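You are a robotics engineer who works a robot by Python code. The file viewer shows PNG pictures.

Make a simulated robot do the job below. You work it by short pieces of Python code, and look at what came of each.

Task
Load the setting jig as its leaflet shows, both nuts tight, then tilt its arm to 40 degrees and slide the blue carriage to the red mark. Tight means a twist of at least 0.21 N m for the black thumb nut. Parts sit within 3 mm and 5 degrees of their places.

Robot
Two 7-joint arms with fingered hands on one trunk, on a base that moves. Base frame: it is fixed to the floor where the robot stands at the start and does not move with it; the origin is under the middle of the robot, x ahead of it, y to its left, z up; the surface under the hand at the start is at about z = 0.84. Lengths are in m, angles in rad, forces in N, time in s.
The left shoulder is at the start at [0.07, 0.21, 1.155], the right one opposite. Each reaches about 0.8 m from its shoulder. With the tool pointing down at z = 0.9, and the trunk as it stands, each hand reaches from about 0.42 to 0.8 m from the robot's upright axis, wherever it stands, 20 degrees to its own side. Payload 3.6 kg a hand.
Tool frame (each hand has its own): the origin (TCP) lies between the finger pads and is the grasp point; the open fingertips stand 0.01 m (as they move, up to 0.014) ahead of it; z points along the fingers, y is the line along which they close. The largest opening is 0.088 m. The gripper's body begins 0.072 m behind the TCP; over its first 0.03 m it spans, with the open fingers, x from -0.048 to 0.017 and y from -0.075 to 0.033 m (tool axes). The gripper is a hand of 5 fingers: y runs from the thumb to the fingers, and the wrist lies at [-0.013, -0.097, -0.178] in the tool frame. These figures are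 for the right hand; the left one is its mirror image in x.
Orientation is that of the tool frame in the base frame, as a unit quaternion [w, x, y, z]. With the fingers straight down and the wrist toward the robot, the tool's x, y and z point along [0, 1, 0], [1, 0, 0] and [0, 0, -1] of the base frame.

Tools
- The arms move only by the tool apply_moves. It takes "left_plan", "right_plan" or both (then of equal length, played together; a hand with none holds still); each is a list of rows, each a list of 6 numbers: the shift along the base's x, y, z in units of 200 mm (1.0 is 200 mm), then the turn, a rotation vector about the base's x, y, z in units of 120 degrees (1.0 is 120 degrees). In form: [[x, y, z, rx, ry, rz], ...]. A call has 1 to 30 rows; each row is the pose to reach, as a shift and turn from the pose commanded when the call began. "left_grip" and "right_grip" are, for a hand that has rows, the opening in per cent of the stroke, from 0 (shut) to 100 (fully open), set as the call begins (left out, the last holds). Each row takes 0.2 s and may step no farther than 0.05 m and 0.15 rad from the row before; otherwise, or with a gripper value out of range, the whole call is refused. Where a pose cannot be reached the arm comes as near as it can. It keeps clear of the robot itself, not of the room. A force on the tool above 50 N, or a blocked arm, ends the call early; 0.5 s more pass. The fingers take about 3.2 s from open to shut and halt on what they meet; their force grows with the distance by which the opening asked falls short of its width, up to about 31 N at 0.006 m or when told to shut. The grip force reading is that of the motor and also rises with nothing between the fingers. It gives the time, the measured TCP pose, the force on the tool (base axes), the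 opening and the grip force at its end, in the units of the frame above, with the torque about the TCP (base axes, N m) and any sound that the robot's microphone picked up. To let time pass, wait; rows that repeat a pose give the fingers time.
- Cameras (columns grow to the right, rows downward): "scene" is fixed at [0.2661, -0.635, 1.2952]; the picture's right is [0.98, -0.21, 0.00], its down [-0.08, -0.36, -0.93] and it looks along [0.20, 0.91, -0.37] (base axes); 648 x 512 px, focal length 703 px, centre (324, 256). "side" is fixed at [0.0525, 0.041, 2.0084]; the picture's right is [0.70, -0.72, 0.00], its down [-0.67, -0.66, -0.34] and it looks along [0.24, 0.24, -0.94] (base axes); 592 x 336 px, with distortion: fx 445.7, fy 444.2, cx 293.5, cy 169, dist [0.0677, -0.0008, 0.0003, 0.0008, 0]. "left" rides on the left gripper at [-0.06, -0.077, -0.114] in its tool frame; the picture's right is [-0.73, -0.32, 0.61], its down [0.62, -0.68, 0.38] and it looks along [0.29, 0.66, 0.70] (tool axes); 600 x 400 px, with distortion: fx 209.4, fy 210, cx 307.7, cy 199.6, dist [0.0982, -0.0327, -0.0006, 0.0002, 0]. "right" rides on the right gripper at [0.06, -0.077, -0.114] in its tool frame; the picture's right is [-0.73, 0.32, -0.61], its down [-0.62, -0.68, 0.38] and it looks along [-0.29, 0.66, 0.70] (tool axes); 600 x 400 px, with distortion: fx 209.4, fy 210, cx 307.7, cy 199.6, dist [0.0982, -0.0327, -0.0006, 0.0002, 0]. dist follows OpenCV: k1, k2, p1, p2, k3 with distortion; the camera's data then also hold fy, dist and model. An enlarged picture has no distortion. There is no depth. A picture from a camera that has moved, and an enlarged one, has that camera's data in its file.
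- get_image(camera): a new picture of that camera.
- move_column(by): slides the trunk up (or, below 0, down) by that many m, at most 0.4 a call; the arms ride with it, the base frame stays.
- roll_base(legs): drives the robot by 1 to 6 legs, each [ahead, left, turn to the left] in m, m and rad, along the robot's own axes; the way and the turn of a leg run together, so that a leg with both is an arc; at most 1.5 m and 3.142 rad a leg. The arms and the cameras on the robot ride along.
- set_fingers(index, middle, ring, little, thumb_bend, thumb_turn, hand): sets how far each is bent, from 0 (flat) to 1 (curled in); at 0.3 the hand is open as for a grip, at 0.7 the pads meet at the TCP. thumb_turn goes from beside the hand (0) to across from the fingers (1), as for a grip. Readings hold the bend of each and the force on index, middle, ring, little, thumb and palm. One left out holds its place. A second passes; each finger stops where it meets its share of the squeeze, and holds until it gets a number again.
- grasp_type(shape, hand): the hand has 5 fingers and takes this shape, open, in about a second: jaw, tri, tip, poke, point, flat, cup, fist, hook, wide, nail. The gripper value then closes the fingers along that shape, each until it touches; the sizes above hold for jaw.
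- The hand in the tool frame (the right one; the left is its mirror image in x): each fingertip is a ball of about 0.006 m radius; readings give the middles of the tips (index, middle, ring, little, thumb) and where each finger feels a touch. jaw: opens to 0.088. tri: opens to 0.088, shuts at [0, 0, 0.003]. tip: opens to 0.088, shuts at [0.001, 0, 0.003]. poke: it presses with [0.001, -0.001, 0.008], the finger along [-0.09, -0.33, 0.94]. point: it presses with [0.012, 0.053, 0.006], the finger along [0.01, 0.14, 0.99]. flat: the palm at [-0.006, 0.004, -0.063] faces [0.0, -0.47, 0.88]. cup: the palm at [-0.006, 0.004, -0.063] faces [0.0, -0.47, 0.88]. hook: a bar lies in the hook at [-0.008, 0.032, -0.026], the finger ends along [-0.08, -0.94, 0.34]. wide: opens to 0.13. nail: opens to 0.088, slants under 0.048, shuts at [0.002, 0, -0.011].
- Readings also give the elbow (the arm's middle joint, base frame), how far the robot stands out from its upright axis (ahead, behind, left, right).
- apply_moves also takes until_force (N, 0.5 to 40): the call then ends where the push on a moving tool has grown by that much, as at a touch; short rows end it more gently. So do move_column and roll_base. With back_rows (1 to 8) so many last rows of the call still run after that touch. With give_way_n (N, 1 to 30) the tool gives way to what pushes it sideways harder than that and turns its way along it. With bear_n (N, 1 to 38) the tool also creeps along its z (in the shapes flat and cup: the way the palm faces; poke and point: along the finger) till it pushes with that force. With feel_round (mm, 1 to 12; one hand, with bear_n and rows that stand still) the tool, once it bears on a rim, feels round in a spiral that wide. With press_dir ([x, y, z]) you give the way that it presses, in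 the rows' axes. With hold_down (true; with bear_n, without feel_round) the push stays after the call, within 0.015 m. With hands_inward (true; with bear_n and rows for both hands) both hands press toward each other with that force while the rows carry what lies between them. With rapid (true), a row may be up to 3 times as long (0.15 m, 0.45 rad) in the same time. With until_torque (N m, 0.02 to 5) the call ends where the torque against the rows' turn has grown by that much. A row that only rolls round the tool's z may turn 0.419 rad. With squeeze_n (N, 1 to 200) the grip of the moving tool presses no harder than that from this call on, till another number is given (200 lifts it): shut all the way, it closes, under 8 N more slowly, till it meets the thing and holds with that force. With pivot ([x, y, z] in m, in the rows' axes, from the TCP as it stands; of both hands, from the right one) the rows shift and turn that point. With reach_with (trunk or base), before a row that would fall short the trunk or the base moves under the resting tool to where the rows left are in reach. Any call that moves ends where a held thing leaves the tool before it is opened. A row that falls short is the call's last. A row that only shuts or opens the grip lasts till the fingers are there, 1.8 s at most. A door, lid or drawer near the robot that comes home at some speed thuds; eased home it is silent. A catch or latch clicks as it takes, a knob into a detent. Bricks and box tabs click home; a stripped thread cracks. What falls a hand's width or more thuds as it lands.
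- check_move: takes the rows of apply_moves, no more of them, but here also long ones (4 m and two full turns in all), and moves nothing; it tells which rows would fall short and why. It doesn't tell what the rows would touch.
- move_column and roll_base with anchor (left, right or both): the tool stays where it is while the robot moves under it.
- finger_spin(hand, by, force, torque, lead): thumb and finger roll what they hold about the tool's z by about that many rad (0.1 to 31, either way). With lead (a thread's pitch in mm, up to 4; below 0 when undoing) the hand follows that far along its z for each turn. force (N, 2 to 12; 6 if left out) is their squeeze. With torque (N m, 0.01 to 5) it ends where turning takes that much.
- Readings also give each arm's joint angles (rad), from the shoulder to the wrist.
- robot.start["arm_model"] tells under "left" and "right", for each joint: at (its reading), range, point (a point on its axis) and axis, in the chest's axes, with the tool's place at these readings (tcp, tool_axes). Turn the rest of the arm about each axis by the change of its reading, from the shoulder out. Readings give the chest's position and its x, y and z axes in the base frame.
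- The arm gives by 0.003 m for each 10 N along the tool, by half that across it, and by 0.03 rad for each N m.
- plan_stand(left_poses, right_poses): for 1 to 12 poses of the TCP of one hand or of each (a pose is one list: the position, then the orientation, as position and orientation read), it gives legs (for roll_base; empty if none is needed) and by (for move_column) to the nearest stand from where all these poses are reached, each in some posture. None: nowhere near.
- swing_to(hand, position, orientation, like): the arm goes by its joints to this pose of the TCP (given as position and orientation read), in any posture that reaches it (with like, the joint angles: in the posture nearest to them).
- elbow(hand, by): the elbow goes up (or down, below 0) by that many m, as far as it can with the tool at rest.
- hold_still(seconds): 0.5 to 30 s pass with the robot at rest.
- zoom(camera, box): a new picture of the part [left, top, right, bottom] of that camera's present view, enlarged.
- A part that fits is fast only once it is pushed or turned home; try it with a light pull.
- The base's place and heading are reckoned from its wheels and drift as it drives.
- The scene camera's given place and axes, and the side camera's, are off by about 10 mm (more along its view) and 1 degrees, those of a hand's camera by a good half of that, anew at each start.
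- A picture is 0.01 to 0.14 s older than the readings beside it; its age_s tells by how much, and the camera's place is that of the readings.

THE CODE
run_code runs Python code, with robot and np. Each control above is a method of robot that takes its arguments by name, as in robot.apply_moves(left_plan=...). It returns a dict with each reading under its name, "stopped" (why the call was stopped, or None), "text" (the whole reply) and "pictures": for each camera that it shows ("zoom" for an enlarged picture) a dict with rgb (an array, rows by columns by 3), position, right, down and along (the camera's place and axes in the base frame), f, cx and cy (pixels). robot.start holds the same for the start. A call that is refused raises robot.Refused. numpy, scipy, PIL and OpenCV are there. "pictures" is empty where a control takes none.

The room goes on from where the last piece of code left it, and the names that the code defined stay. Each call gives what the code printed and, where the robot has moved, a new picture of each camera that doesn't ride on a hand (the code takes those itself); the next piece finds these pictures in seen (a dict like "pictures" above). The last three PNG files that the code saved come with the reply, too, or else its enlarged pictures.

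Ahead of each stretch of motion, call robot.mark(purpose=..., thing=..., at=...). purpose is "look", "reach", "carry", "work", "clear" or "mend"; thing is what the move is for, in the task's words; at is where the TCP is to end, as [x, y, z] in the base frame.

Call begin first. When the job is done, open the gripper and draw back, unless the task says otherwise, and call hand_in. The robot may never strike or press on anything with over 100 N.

Request:
begin()

```text
The code runs in /workdir/runs/start0.
time: 0.0
left_position: [0.3839, 0.4201, 1.1834]
left_orientation: [0.001, 0.707, 0.707, -0.001]
left_contact_force: [0.4, 0.0, 0.0]
left_wrist_torque: [-0.02, 0.0, 0.0]
left_finger_gap: 0.0877
left_finger_force: 0.0
left_shape: jaw
left_bend: [0.3, 0.3, 0.3, 0.3, 0.3, 0.97]
left_finger forces: [0.0, 0.0, 0.1, 0.0, 0.1, 0.0]
left_fingertips: [[-0.004, 0.0494, 0.0015], [0.0094, 0.0497, 0.0029], [0.0237, 0.0498, -0.0003], [0.0359, 0.0491, -0.0159], [-0.0001, -0.0503, 0.0013]]
left_joint angles: [0.703, 1.974, -0.225, 2.004, 1.881, -1.265, 0.326]
left_elbow: [0.0195, 0.4929, 1.2623]
right_position: [0.4447, -0.0016, 1.1361]
right_orientation: [0.0, 0.708, 0.707, 0.0]
right_contact_force: [0.3, 0.4, 0.2]
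right_wrist_torque: [0.0, -0.02, -0.01]
right_finger_gap: 0.0877
right_finger_force: 0.0
right_shape: jaw
right_bend: [0.3, 0.3, 0.3, 0.3, 0.3, 0.97]
right_finger forces: [0.0, 0.0, 0.0, 0.0, 0.0, 0.0]
right_fingertips: [[0.0048, 0.0489, 0.0018], [-0.0089, 0.0506, 0.0025], [-0.0234, 0.05, -0.0001], [-0.0369, 0.0482, -0.0164], [-0.0003, -0.0499, 0.001]]
right_joint angles: [2.265, 0.401, -1.745, 1.998, 1.546, -1.41, 1.597]
right_elbow: [0.2967, -0.3059, 1.3396]
trunk travel left (down, up): [-0.69, 0.25]
robot x, y, heading: [-0.0051, -0.0034, -0.002]
stands out: [0.508, 0.267, 0.568, 0.362]
chest position: [0.0026, 0.0011, 1.1554]
chest axes: [[1.0, 0.0, -0.0018], [0.0, 1.0, -0.0014], [0.0018, 0.0014, 1.0]]
at 0 s; pictures: scene, side
```

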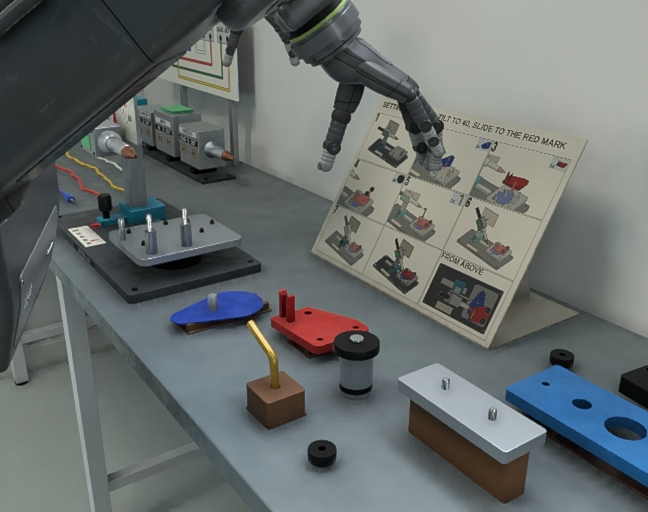

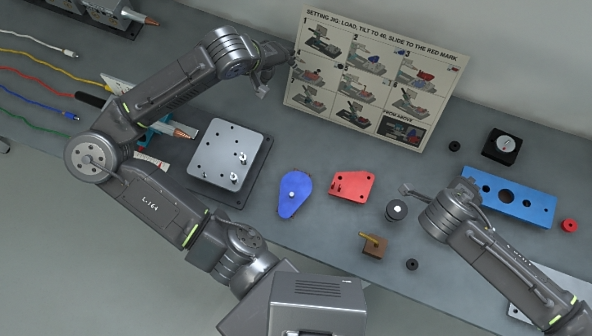

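```python
from PIL import Image
import cv2, json
def save(p,name):
    Image.fromarray(p['rgb'] if isinstance(p,dict) else p).save(name)
def Z(cam,box,name):
    r=robot.zoom(camera=cam,box=box); p=r['pictures']['zoom']; save(p,name); return p
p=Z('side',[275,0,475,160],'a.png')
print({k:(v if k!='rgb' else v.shape) for k,v in p.items()})
p=Z('scene',[305,90,595,355],'b.png')
print({k:(v if k!='rgb' else v.shape) for k,v in p.items()})
print(robot.start.keys())
print(robot.start['arm_model'])
```

```text
{'position': array([0.0525, 0.041 , 2.0084]), 'right': array([ 0.6984, -0.7157,  0.    ]), 'down': array([-0.6735, -0.6572, -0.3384]), 'along': array([ 0.2422,  0.2363, -0.941 ]), 'f': 937.5, 'cx': 126.7, 'cy': 353.3, 'age_s': 0.127, 'rgb': (335, 592, 3)}
{'position': array([ 0.2661, -0.635 ,  1.2952]), 'right': array([ 0.9769, -0.2136,  0.    ]), 'down': array([-0.0786, -0.3593, -0.9299]), 'along': array([ 0.1986,  0.9084, -0.3678]), 'f': 1358.9, 'cx': 80.6, 'cy': 320.7, 'age_s': 0.132, 'rgb': (512, 648, 3)}
dict_keys(['stopped', 'text', 'time', 'left_position', 'left_orientation', 'left_contact_force', 'left_wrist_torque', 'left_finger_gap', 'left_finger_force', 'left_shape', 'left_bend', 'left_finger forces', 'left_fingertips', 'left_joint angles', 'left_elbow', 'right_position', 'right_orientation', 'right_contact_force', 'right_wrist_torque', 'right_finger_gap', 'right_finger_force', 'right_shape', 'right_bend', 'right_finger forces', 'right_fingertips', 'right_joint angles', 'right_elbow', 'trunk travel left (down, up)', 'robot x, y, heading', 'stands out', 'chest position', 'chest axes', 'pictures', 'arm_model'])
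{'left': {'at': [0.70407, 1.97362, -0.22602, 2.00346, 1.88216, -1.26589, 0.32673], 'range': [[-1.15192, 2.96706], [-0.40143, 2.56563], [-2.56563, 2.56563], [0.03491, 2.51327], [-2.86234, 2.86234], [-1.41372, 1.41372], [-3.00197, 3.00197]], 'point': [[0.0679, 0.1408, 0.0005], [0.0679, 0.2087, 0.0006], [0.0445, 0.2933, 0.0281], [0.0154, 0.4933, 0.1063], [0.1034, 0.4902, 0.1485], [0.2819, 0.4295, 0.2091], [0.3151, 0.4296, 0.1653]], 'axis': [[0.0, -1.0, -0.0014], [0.7611, -0.0009, 0.6487], [0.2543, -0.9196, -0.2996], [0.411, 0.3831, -0.8272], [-0.9014, 0.3064, -0.306], [-0.2556, -0.9469, -0.1951], [-0.604, -0.0012, 0.797]], 'slides': [False, False, False, False, False, False, False], 'tcp': [0.3793, 0.4172, 0.0315], 'tool_axes': [[-0.0002, 1.0, 0.0014], [1.0, 0.0002, 0.0027], [0.0027, 0.0014, -1.0]]}, 'right': {'at': [2.26544, 0.40177, -1.74603, 1.99805, 1.54584, -1.41075, 1.59663], 'range': [[-1.15192, 2.96706], [-0.40143, 2.56563], [-2.56563, 2.56563], [0.03491, 2.51327], [-2.86234, 2.86234], [-1.41372, 1.41372], [-3.00197, 3.00197]], 'point': [[0.0679, -0.1439, 0.0001], [0.0679, -0.2119, 0.0], [0.1329, -0.2479, 0.0543], [0.2964, -0.3057, 0.1843], [0.3273, -0.2131, 0.1882], [0.3427, -0.0177, 0.1604], [0.3759, -0.0176, 0.1166]], 'axis': [[0.0, -1.0, -0.0014], [0.6414, 0.001, -0.7672], [0.7061, -0.3918, 0.5899], [-0.5794, 0.1593, 0.7994], [0.0779, 0.987, -0.1402], [0.7967, 0.0229, 0.604], [0.6041, 0.0006, -0.7969]], 'slides': [False, False, False, False, False, False, False], 'tcp': [0.4401, -0.0049, -0.0171], 'tool_axes': [[0.002, 1.0, 0.0023], [1.0, -0.002, 0.0029], [0.0029, 0.0023, -1.0]]}}
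at 0 s; pictures: a.png, b.png
```

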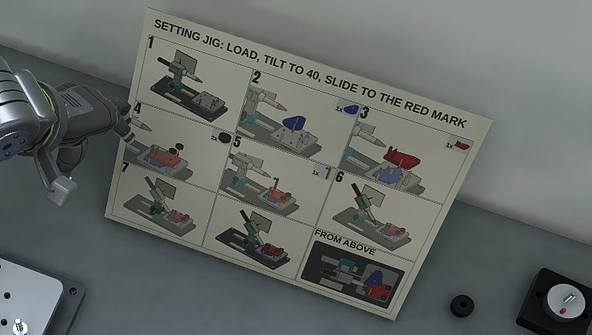

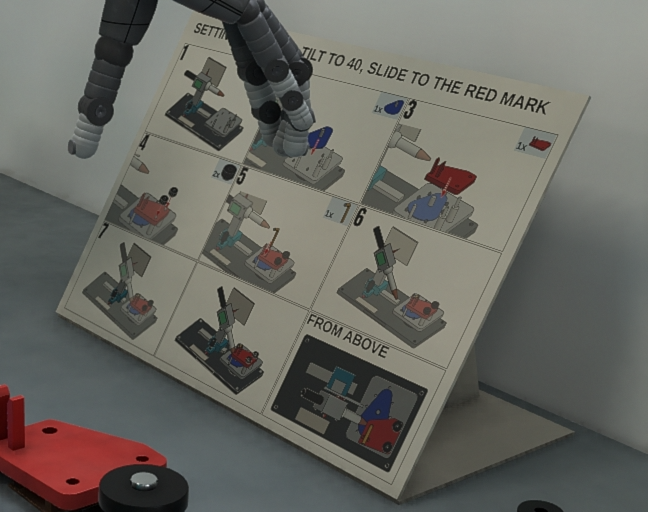

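```python
def Zs(cam,boxes,name,cols=2):
    ims=[robot.zoom(camera=cam,box=b)['pictures']['zoom']['rgb'] for b in boxes]
    while len(ims)%cols: ims.append(np.zeros_like(ims[0]))
    rows=[np.hstack(ims[i:i+cols]) for i in range(0,len(ims),cols)]
    save(np.vstack(rows),name)
Zs('scene',[[355,105,445,175],[405,125,500,200],[465,135,580,226],[335,155,425,225]],'a.png')
Zs('scene',[[380,170,475,245],[445,195,545,275],[315,200,395,265],[360,225,450,295]],'b.png')
Zs('scene',[[415,255,515,335]],'c.png',1)
```

```text
at 0 s; pictures: a.png, b.png, c.png
```

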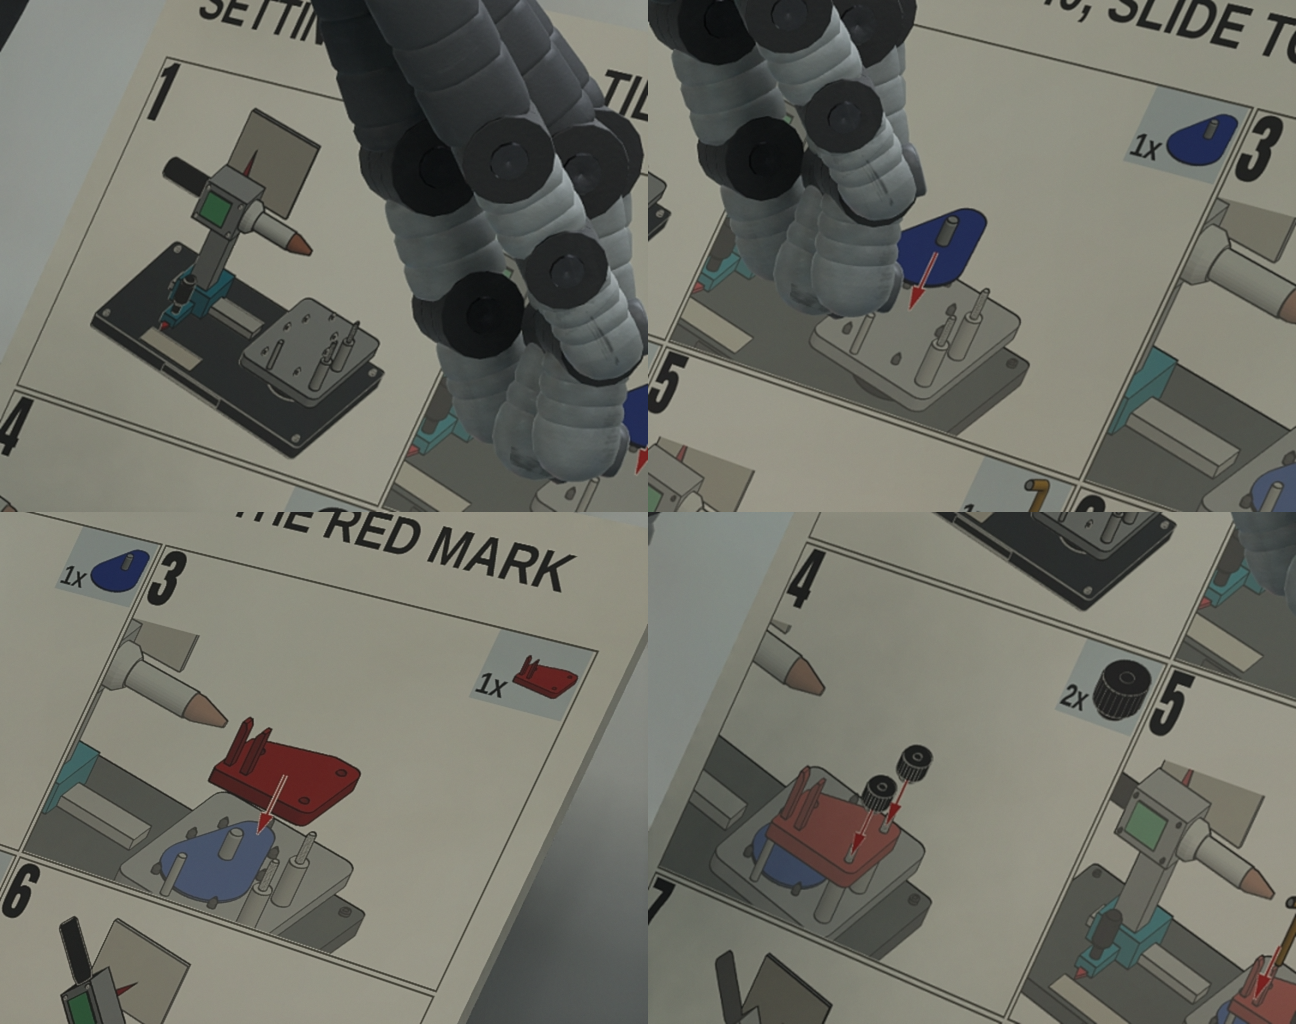

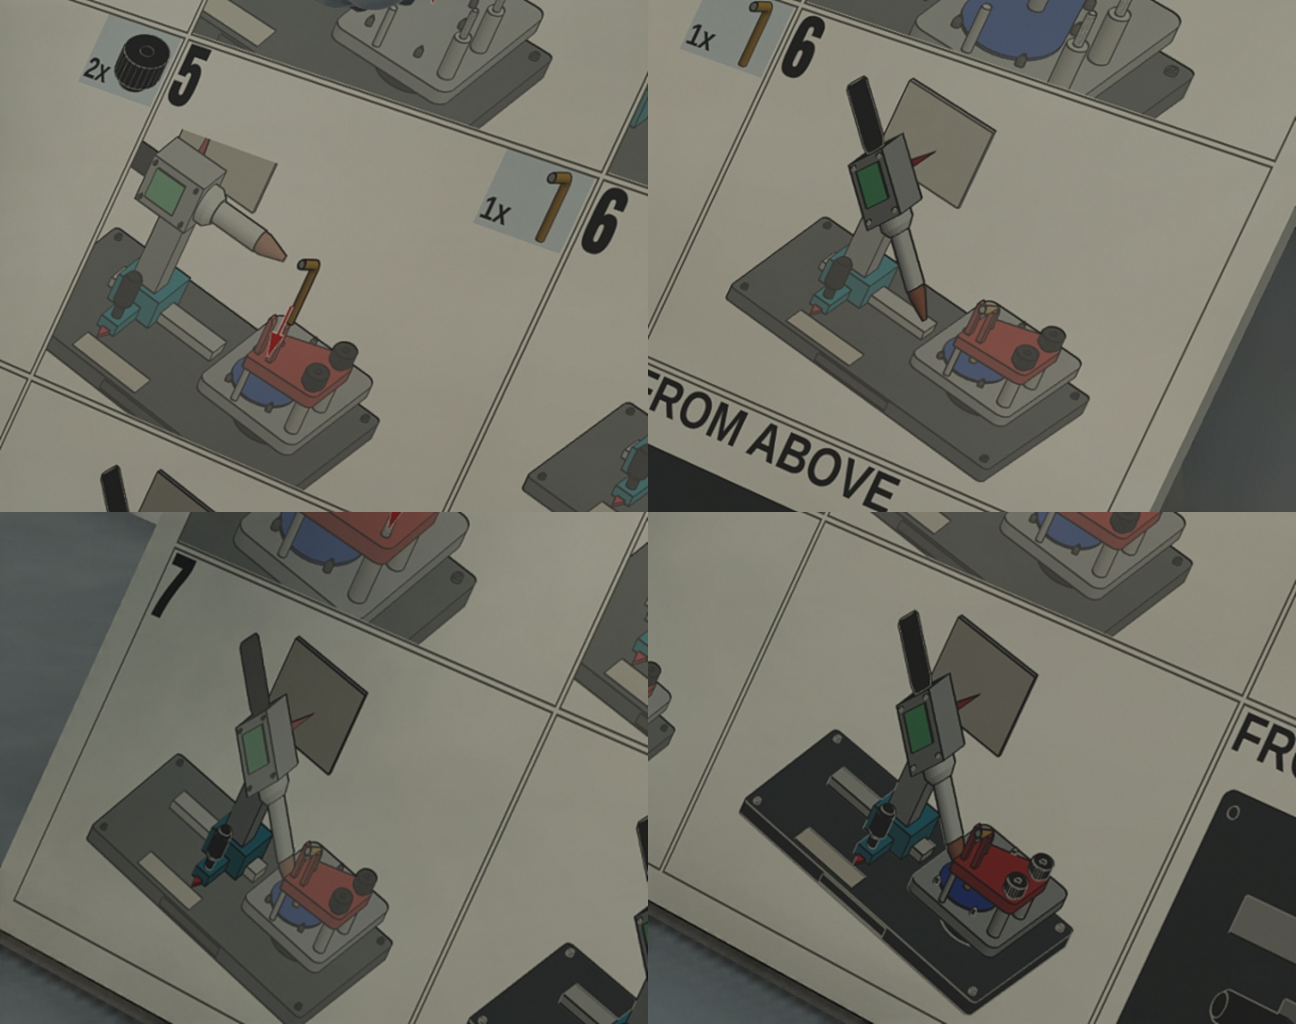

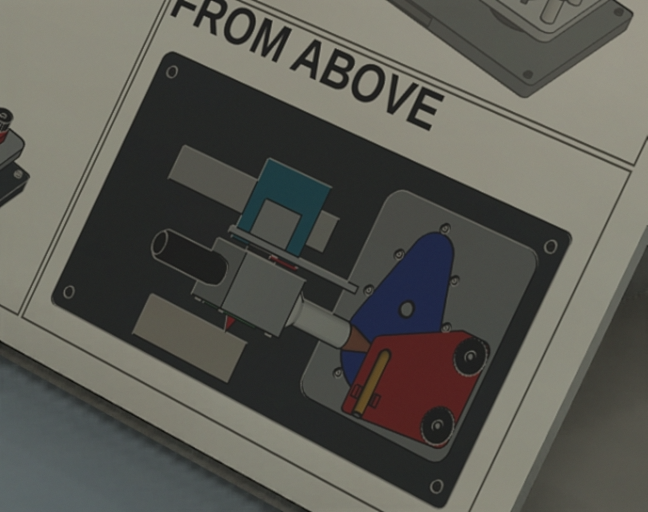

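```python
Zs('side',[[292,15,372,62],[340,32,420,78],[390,48,470,94],[280,48,360,94]],'a.png')
Zs('side',[[325,65,405,110],[375,78,455,123],[275,80,355,125],[318,93,398,138]],'b.png')
Zs('side',[[365,107,445,152]],'c.png',1)
```

```text
at 0 s; pictures: a.png, b.png, c.png
```

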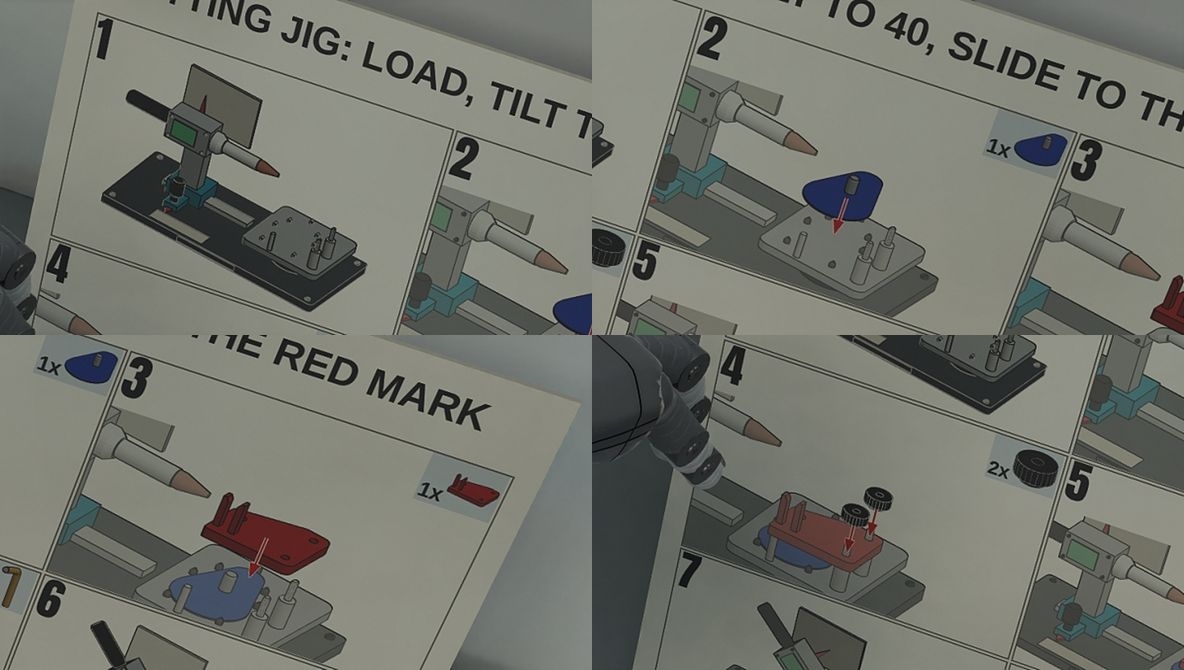

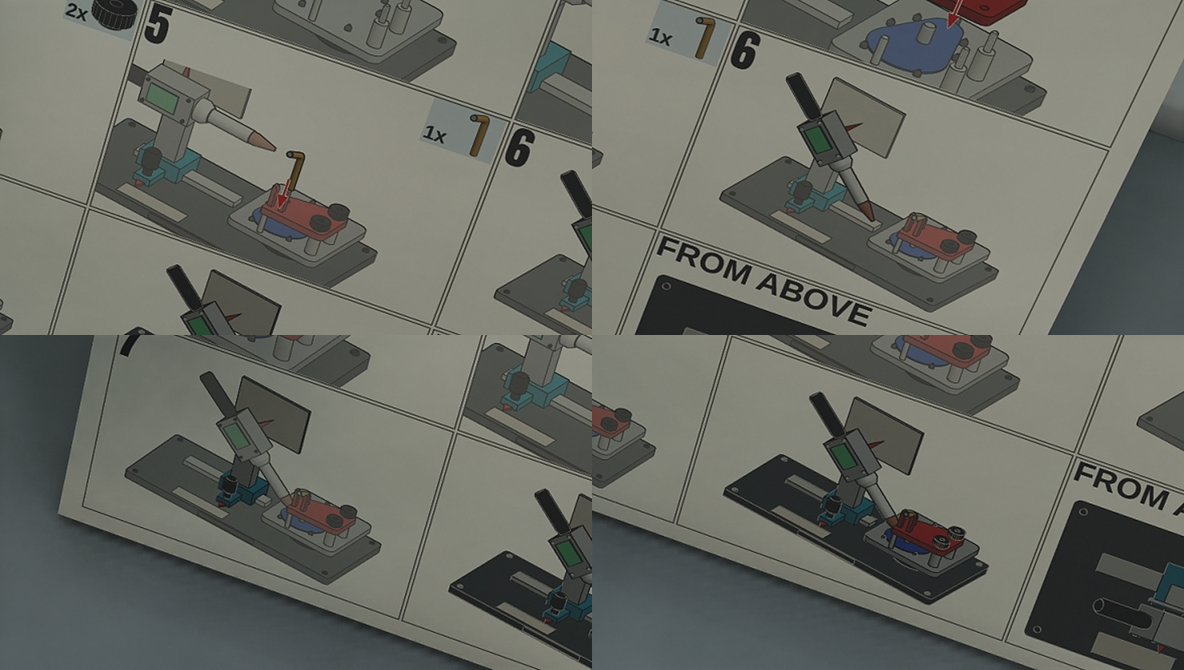

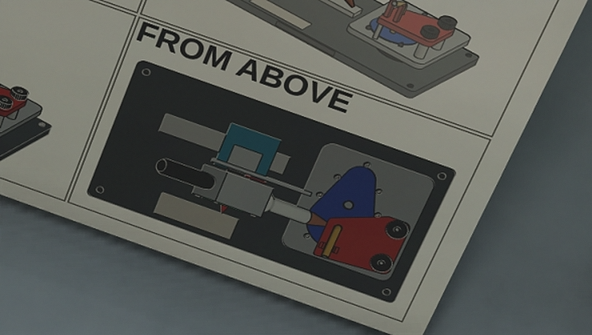

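```python
P={}
P['s_jig']=Z('scene',[50,140,270,315],'a.png')
P['d_jig']=Z('side',[115,105,295,215],'b.png')
P['s_parts']=Z('scene',[160,270,390,480],'c.png')
```

```text
at 0 s; pictures: a.png, b.png, c.png
```

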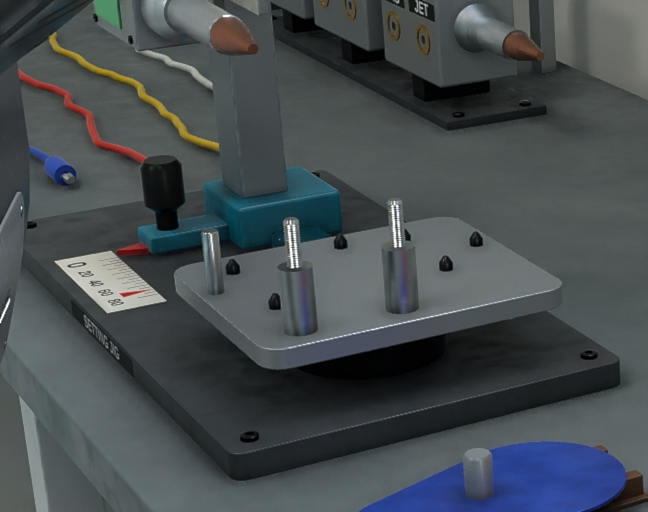

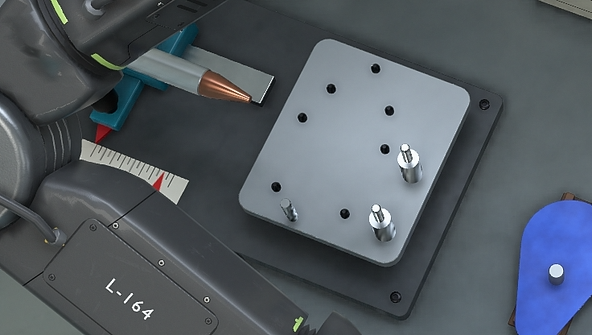

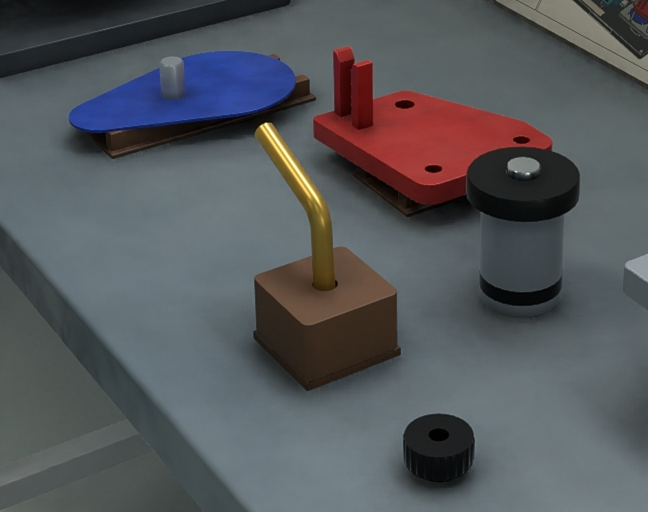

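```python
P['d_parts']=Z('side',[265,150,465,280],'a.png')
P['L0']=robot.get_image(camera='left')['pictures']['left']; save(P['L0'],'b.png')
P['R0']=robot.get_image(camera='right')['pictures']['right']; save(P['R0'],'c.png')
print({k:(v if k!='rgb' else v.shape) for k,v in P['L0'].items()})
print({k:(v if k!='rgb' else v.shape) for k,v in P['R0'].items()})
```

```text
{'position': array([0.306 , 0.3619, 1.2973]), 'right': array([-0.3227, -0.7273, -0.6057]), 'down': array([-0.6823,  0.6224, -0.3836]), 'along': array([ 0.6559,  0.2896, -0.697 ]), 'f': 209.4, 'cx': 307.7, 'cy': 199.6, 'fy': 210.0, 'dist': array([ 0.0982, -0.0327, -0.0006,  0.0002,  0.    ]), 'model': 'radial', 'age_s': 0.135, 'rgb': (400, 600, 3)}
{'position': array([0.3668, 0.0578, 1.2501]), 'right': array([ 0.3219, -0.7267,  0.6067]), 'down': array([-0.6833, -0.6219, -0.3824]), 'along': array([ 0.6554, -0.2914, -0.6968]), 'f': 209.4, 'cx': 307.7, 'cy': 199.6, 'fy': 210.0, 'dist': array([ 0.0982, -0.0327, -0.0006,  0.0002,  0.    ]), 'model': 'radial', 'age_s': 0.124, 'rgb': (400, 600, 3)}
at 0 s; pictures: a.png, b.png, c.png
```

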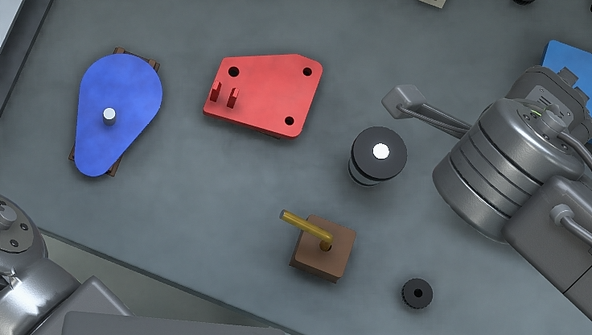

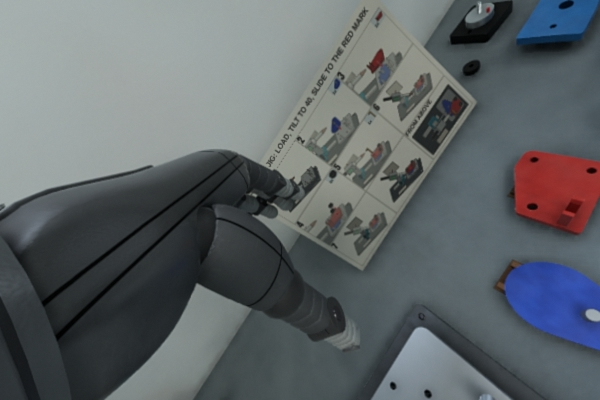

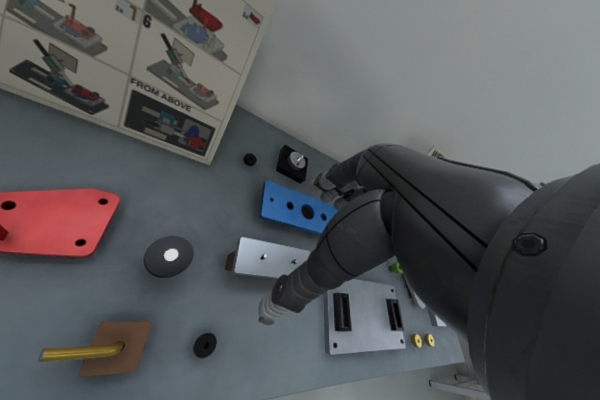

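```python
Zs('scene',[[290,425,360,480],[530,335,600,390],[320,320,400,400],[262,280,375,365]],'a.png')
Zs('side',[[385,250,445,284],[425,130,485,164],[320,160,400,210],[345,225,405,265]],'b.png')
Zs('right',[[0,160,130,280],[30,300,170,395],[170,320,240,370],[220,135,290,185]],'c.png')
```

```text
at 0 s; pictures: a.png, b.png, c.png
```

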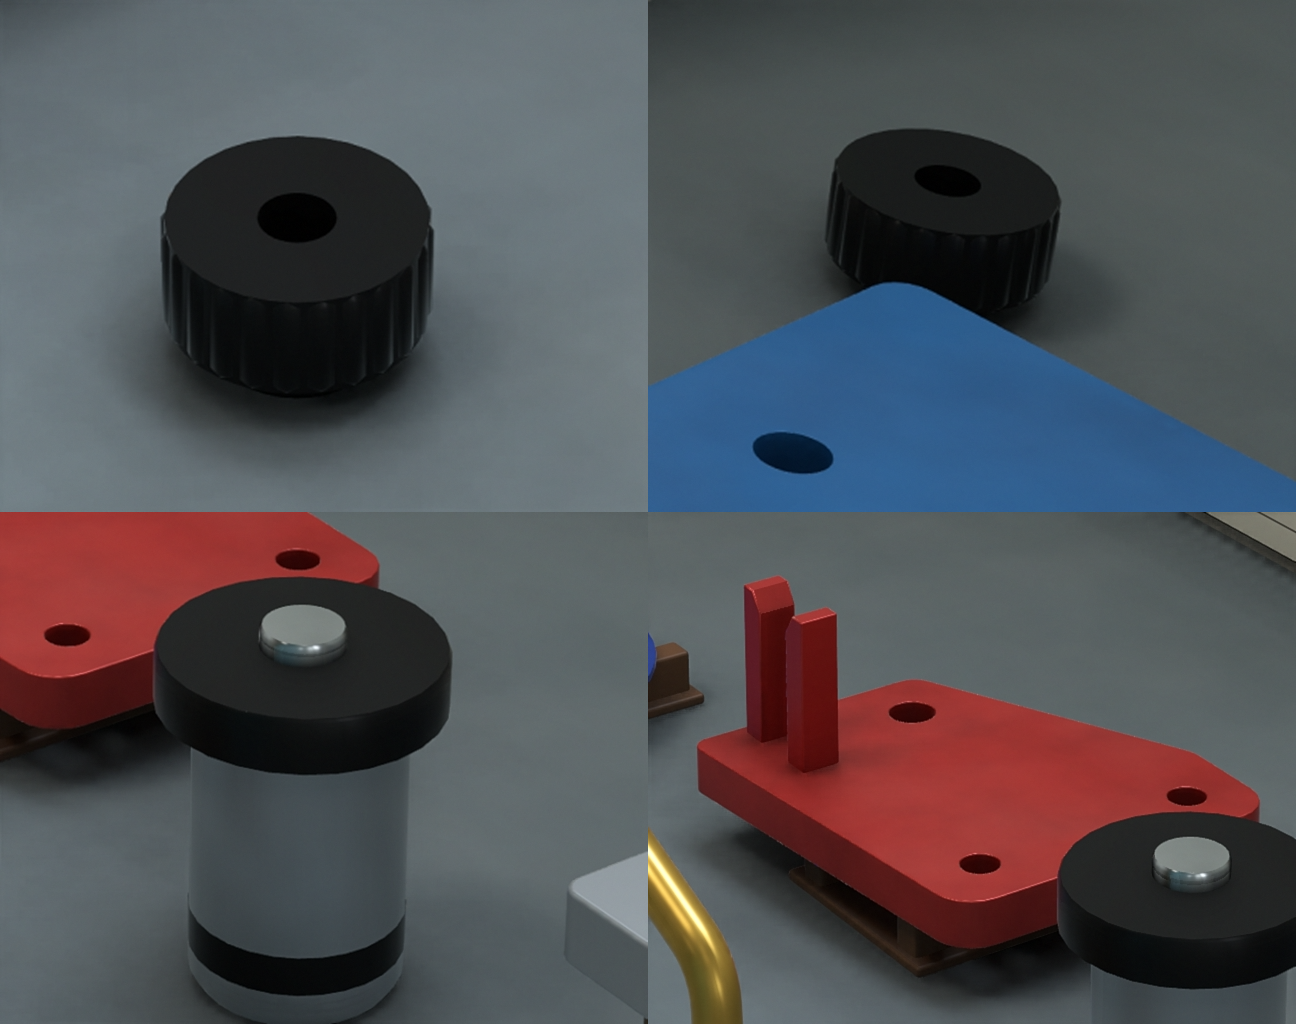

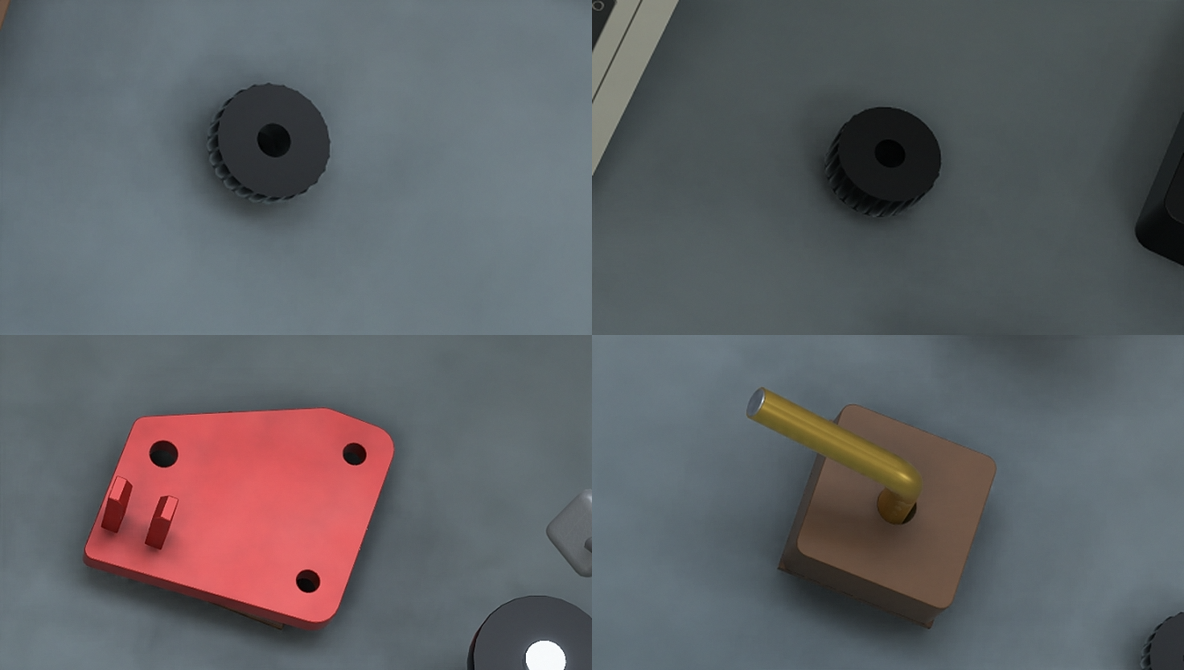

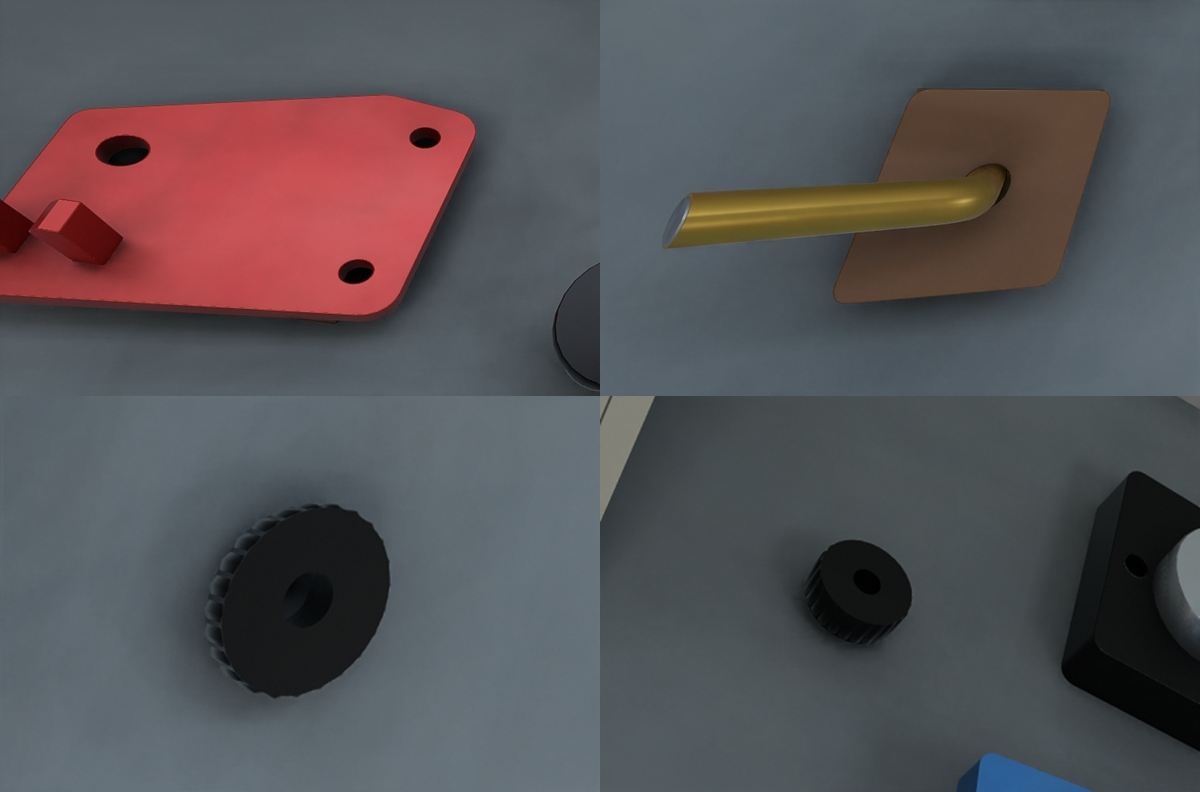

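```python
from scipy.spatial.transform import Rotation as Rot
from scipy.optimize import least_squares
G={}   # grid id -> list of (pic, cam, offset, tcp pose)
LAST=dict(robot.start)
def q2R(q): return Rot.from_quat([q[1],q[2],q[3],q[0]]).as_matrix()
def R2q(R):
    q=Rot.from_matrix(R).as_quat(); return [float(q[3]),float(q[0]),float(q[1]),float(q[2])]
def grid(gid,items,name,cols=2):
    ps=[]
    for cam,b in items:
        if b is None: p=robot.get_image(camera=cam)['pictures'][cam]
        else: p=robot.zoom(camera=cam,box=[int(round(v)) for v in b])['pictures']['zoom']
        p=dict(p); p['cam']=cam; ps.append(p)
    W=max(p['rgb'].shape[1] for p in ps); H=max(p['rgb'].shape[0] for p in ps)
    cols=min(cols,len(ps)); n=(len(ps)+cols-1)//cols
    im=np.zeros((n*H,cols*W,3),np.uint8)
    for i,p in enumerate(ps):
        ox,oy=(i%cols)*W,(i//cols)*H; p['off']=(ox,oy); h,w=p['rgb'].shape[:2]; im[oy:oy+h,ox:ox+w]=p['rgb']
    G[gid]=dict(ps=ps,im=im); 
    if name: save(im,name)
    return ps
def pick(gid,u,v):
    for p in G[gid]['ps']:
        ox,oy=p['off']; h,w=p['rgb'].shape[:2]
        if ox<=u<ox+w and oy<=v<oy+h: return p,u-ox,v-oy
def norm_xy(p,u,v):
    if 'dist' in p:
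        K=np.array([[p['f'],0,p['cx']],[0,p['fy'],p['cy']],[0,0,1]])
        return cv2.undistortPointsIter(np.array([[[u,v]]],float),K,np.array(p['dist']),None,None,(3,100,1e-9))[0,0]
    return np.array([(u-p['cx'])/p['f'],(v-p['cy'])/p['f']])
grid('g1',[('scene',[100,195,208,280]),('scene',[165,195,273,280]),('scene',[165,270,273,355]),('scene',[265,280,373,365])],'a.png')
grid('g2',[('side',[185,110,284,166]),('side',[175,152,274,208]),('side',[245,165,344,221]),('side',[320,165,419,221])],'b.png')
grid('g3',[('scene',[220,310,328,395]),('scene',[240,390,348,475]),('scene',[510,335,618,420]),('scene',[395,355,503,440])],'c.png')
for g in ['g1','g2']:
    print([(p['f'],p['cx'],p['cy'],p['rgb'].shape) for p in G[g]['ps']])
```

```text
[(4220.1, 1344.0, 367.0, (512, 648, 3)), (4220.1, 954.0, 367.0, (512, 648, 3)), (4220.1, 954.0, -83.0, (512, 648, 3)), (4220.1, 354.0, -143.0, (512, 648, 3))]
[(2656.4, 646.5, 352.4, (335, 592, 3)), (2652.5, 705.1, 101.6, (335, 592, 3)), (2656.4, 290.1, 23.6, (335, 592, 3)), (2660.2, -155.3, 23.7, (335, 592, 3))]
at 0 s; pictures: a.png, b.png, c.png
```

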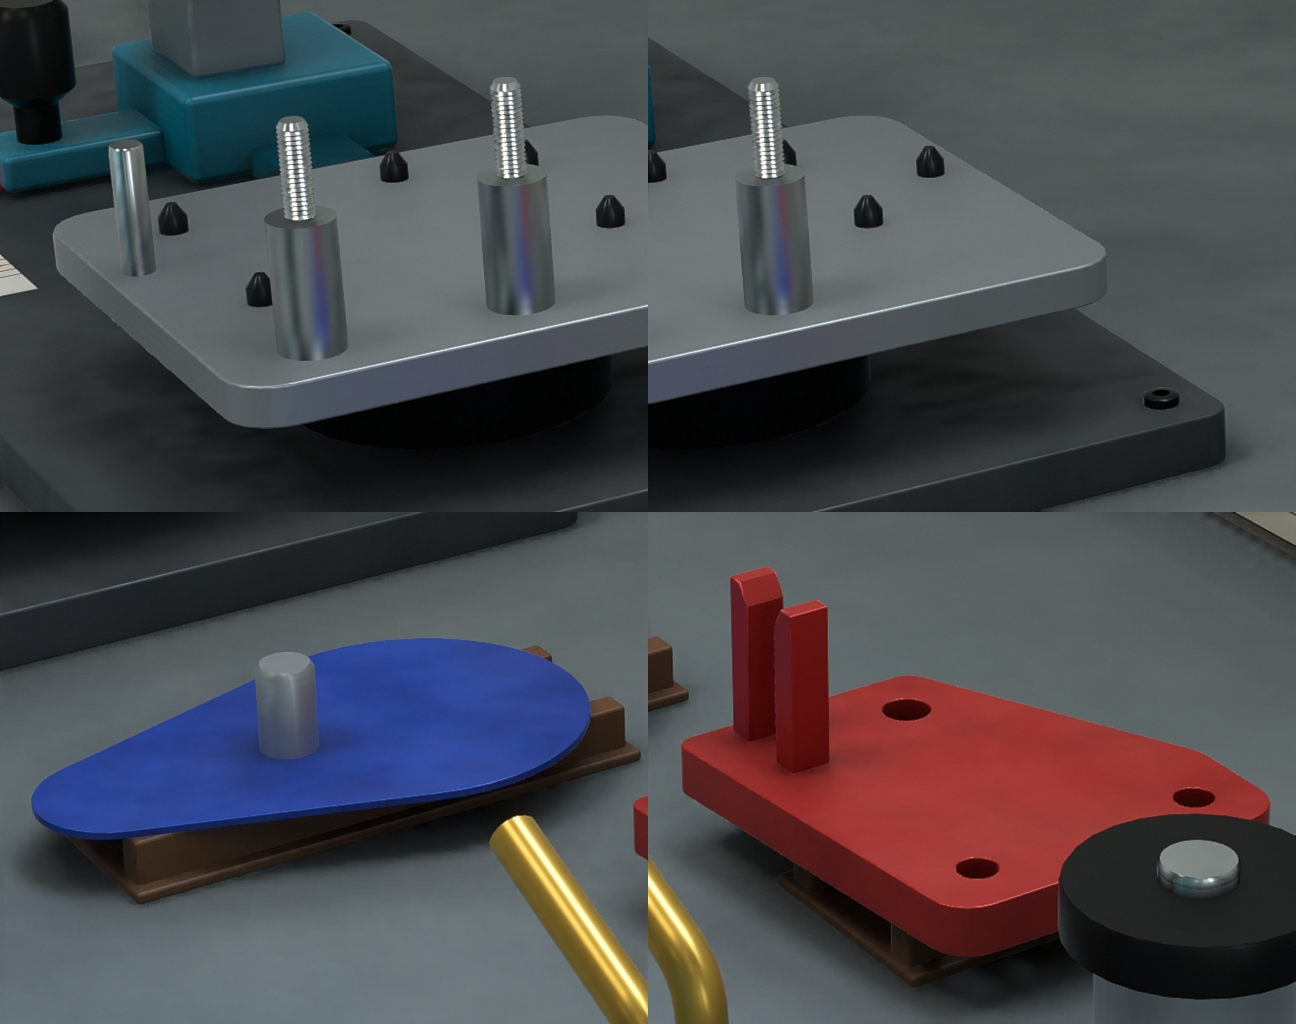

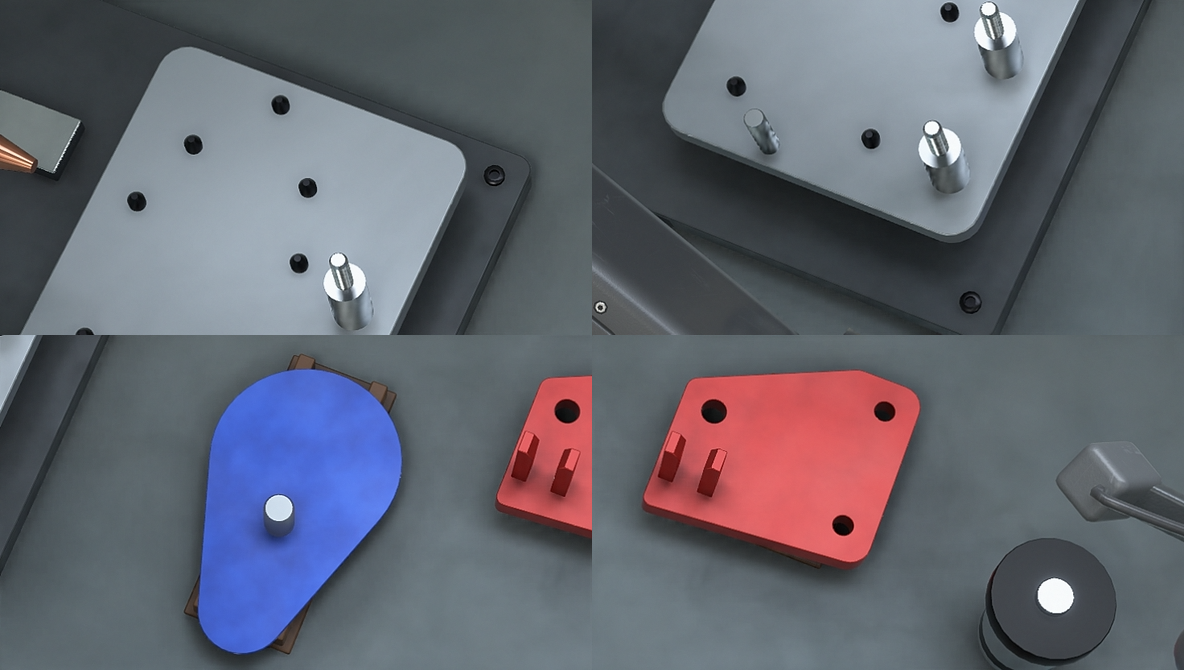

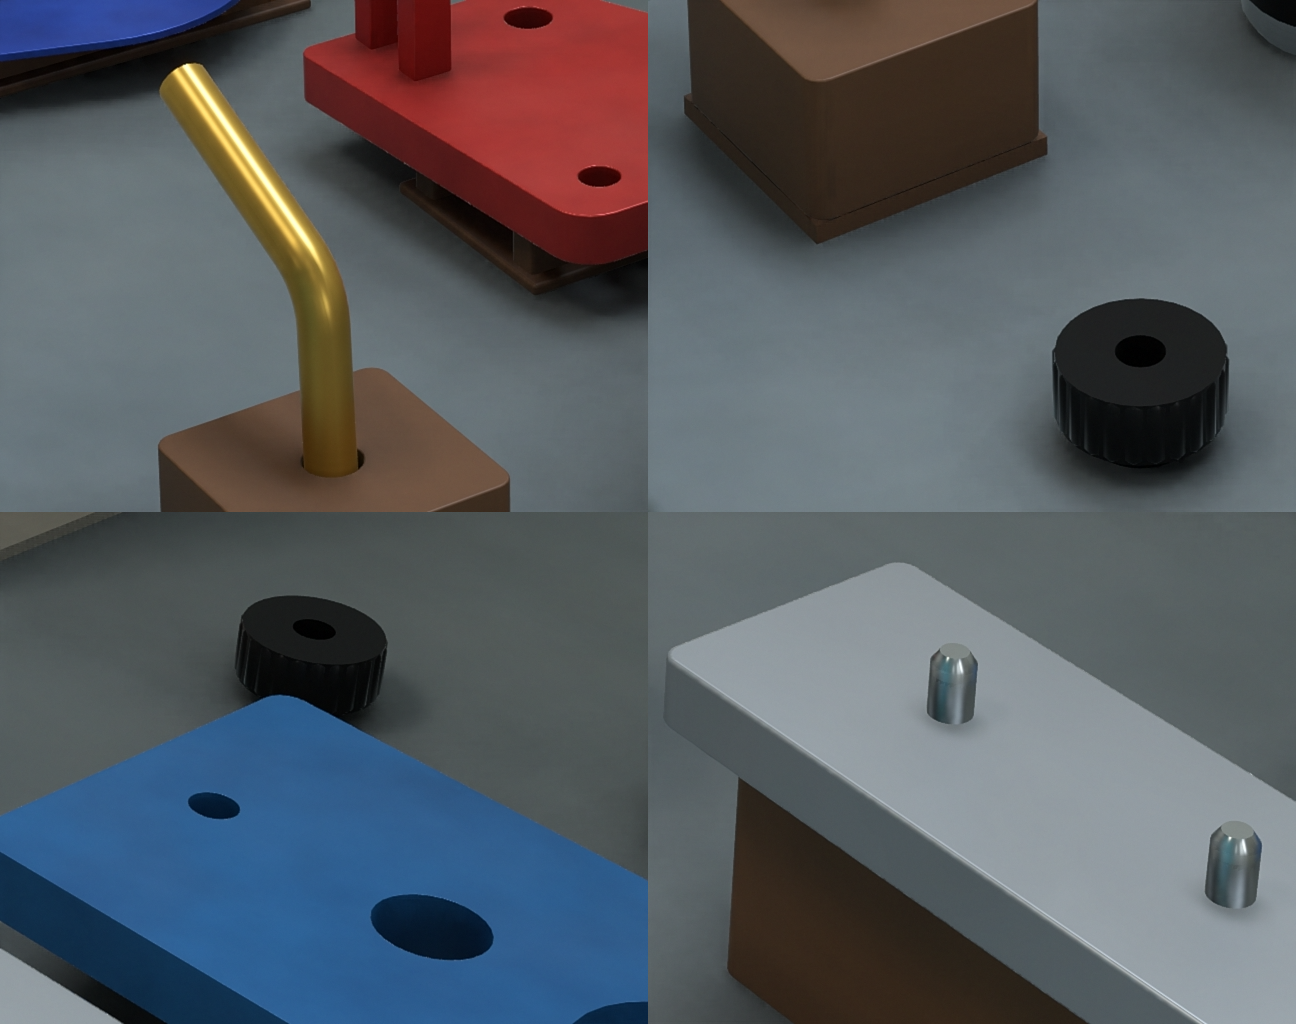

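```python
grid('g4',[('side',[345,225,444,281]),('side',[430,130,529,186]),('side',[455,165,554,221]),('side',[225,50,324,106])],'a.png')
grid('g5',[('right',[0,180,120,260]),('right',[125,225,225,292]),('right',[235,140,335,207]),('right',[230,185,330,252]),('right',[105,305,235,392]),('right',[220,240,350,327])],'b.png')
grid('g6',[('left',[500,150,600,217]),('left',[445,10,575,97]),('left',[375,300,525,400]),('left',[500,275,600,342]),('left',[250,165,350,232]),('left',[290,295,390,362])],'c.png')
```

```text
at 0 s; pictures: a.png, b.png, c.png
```

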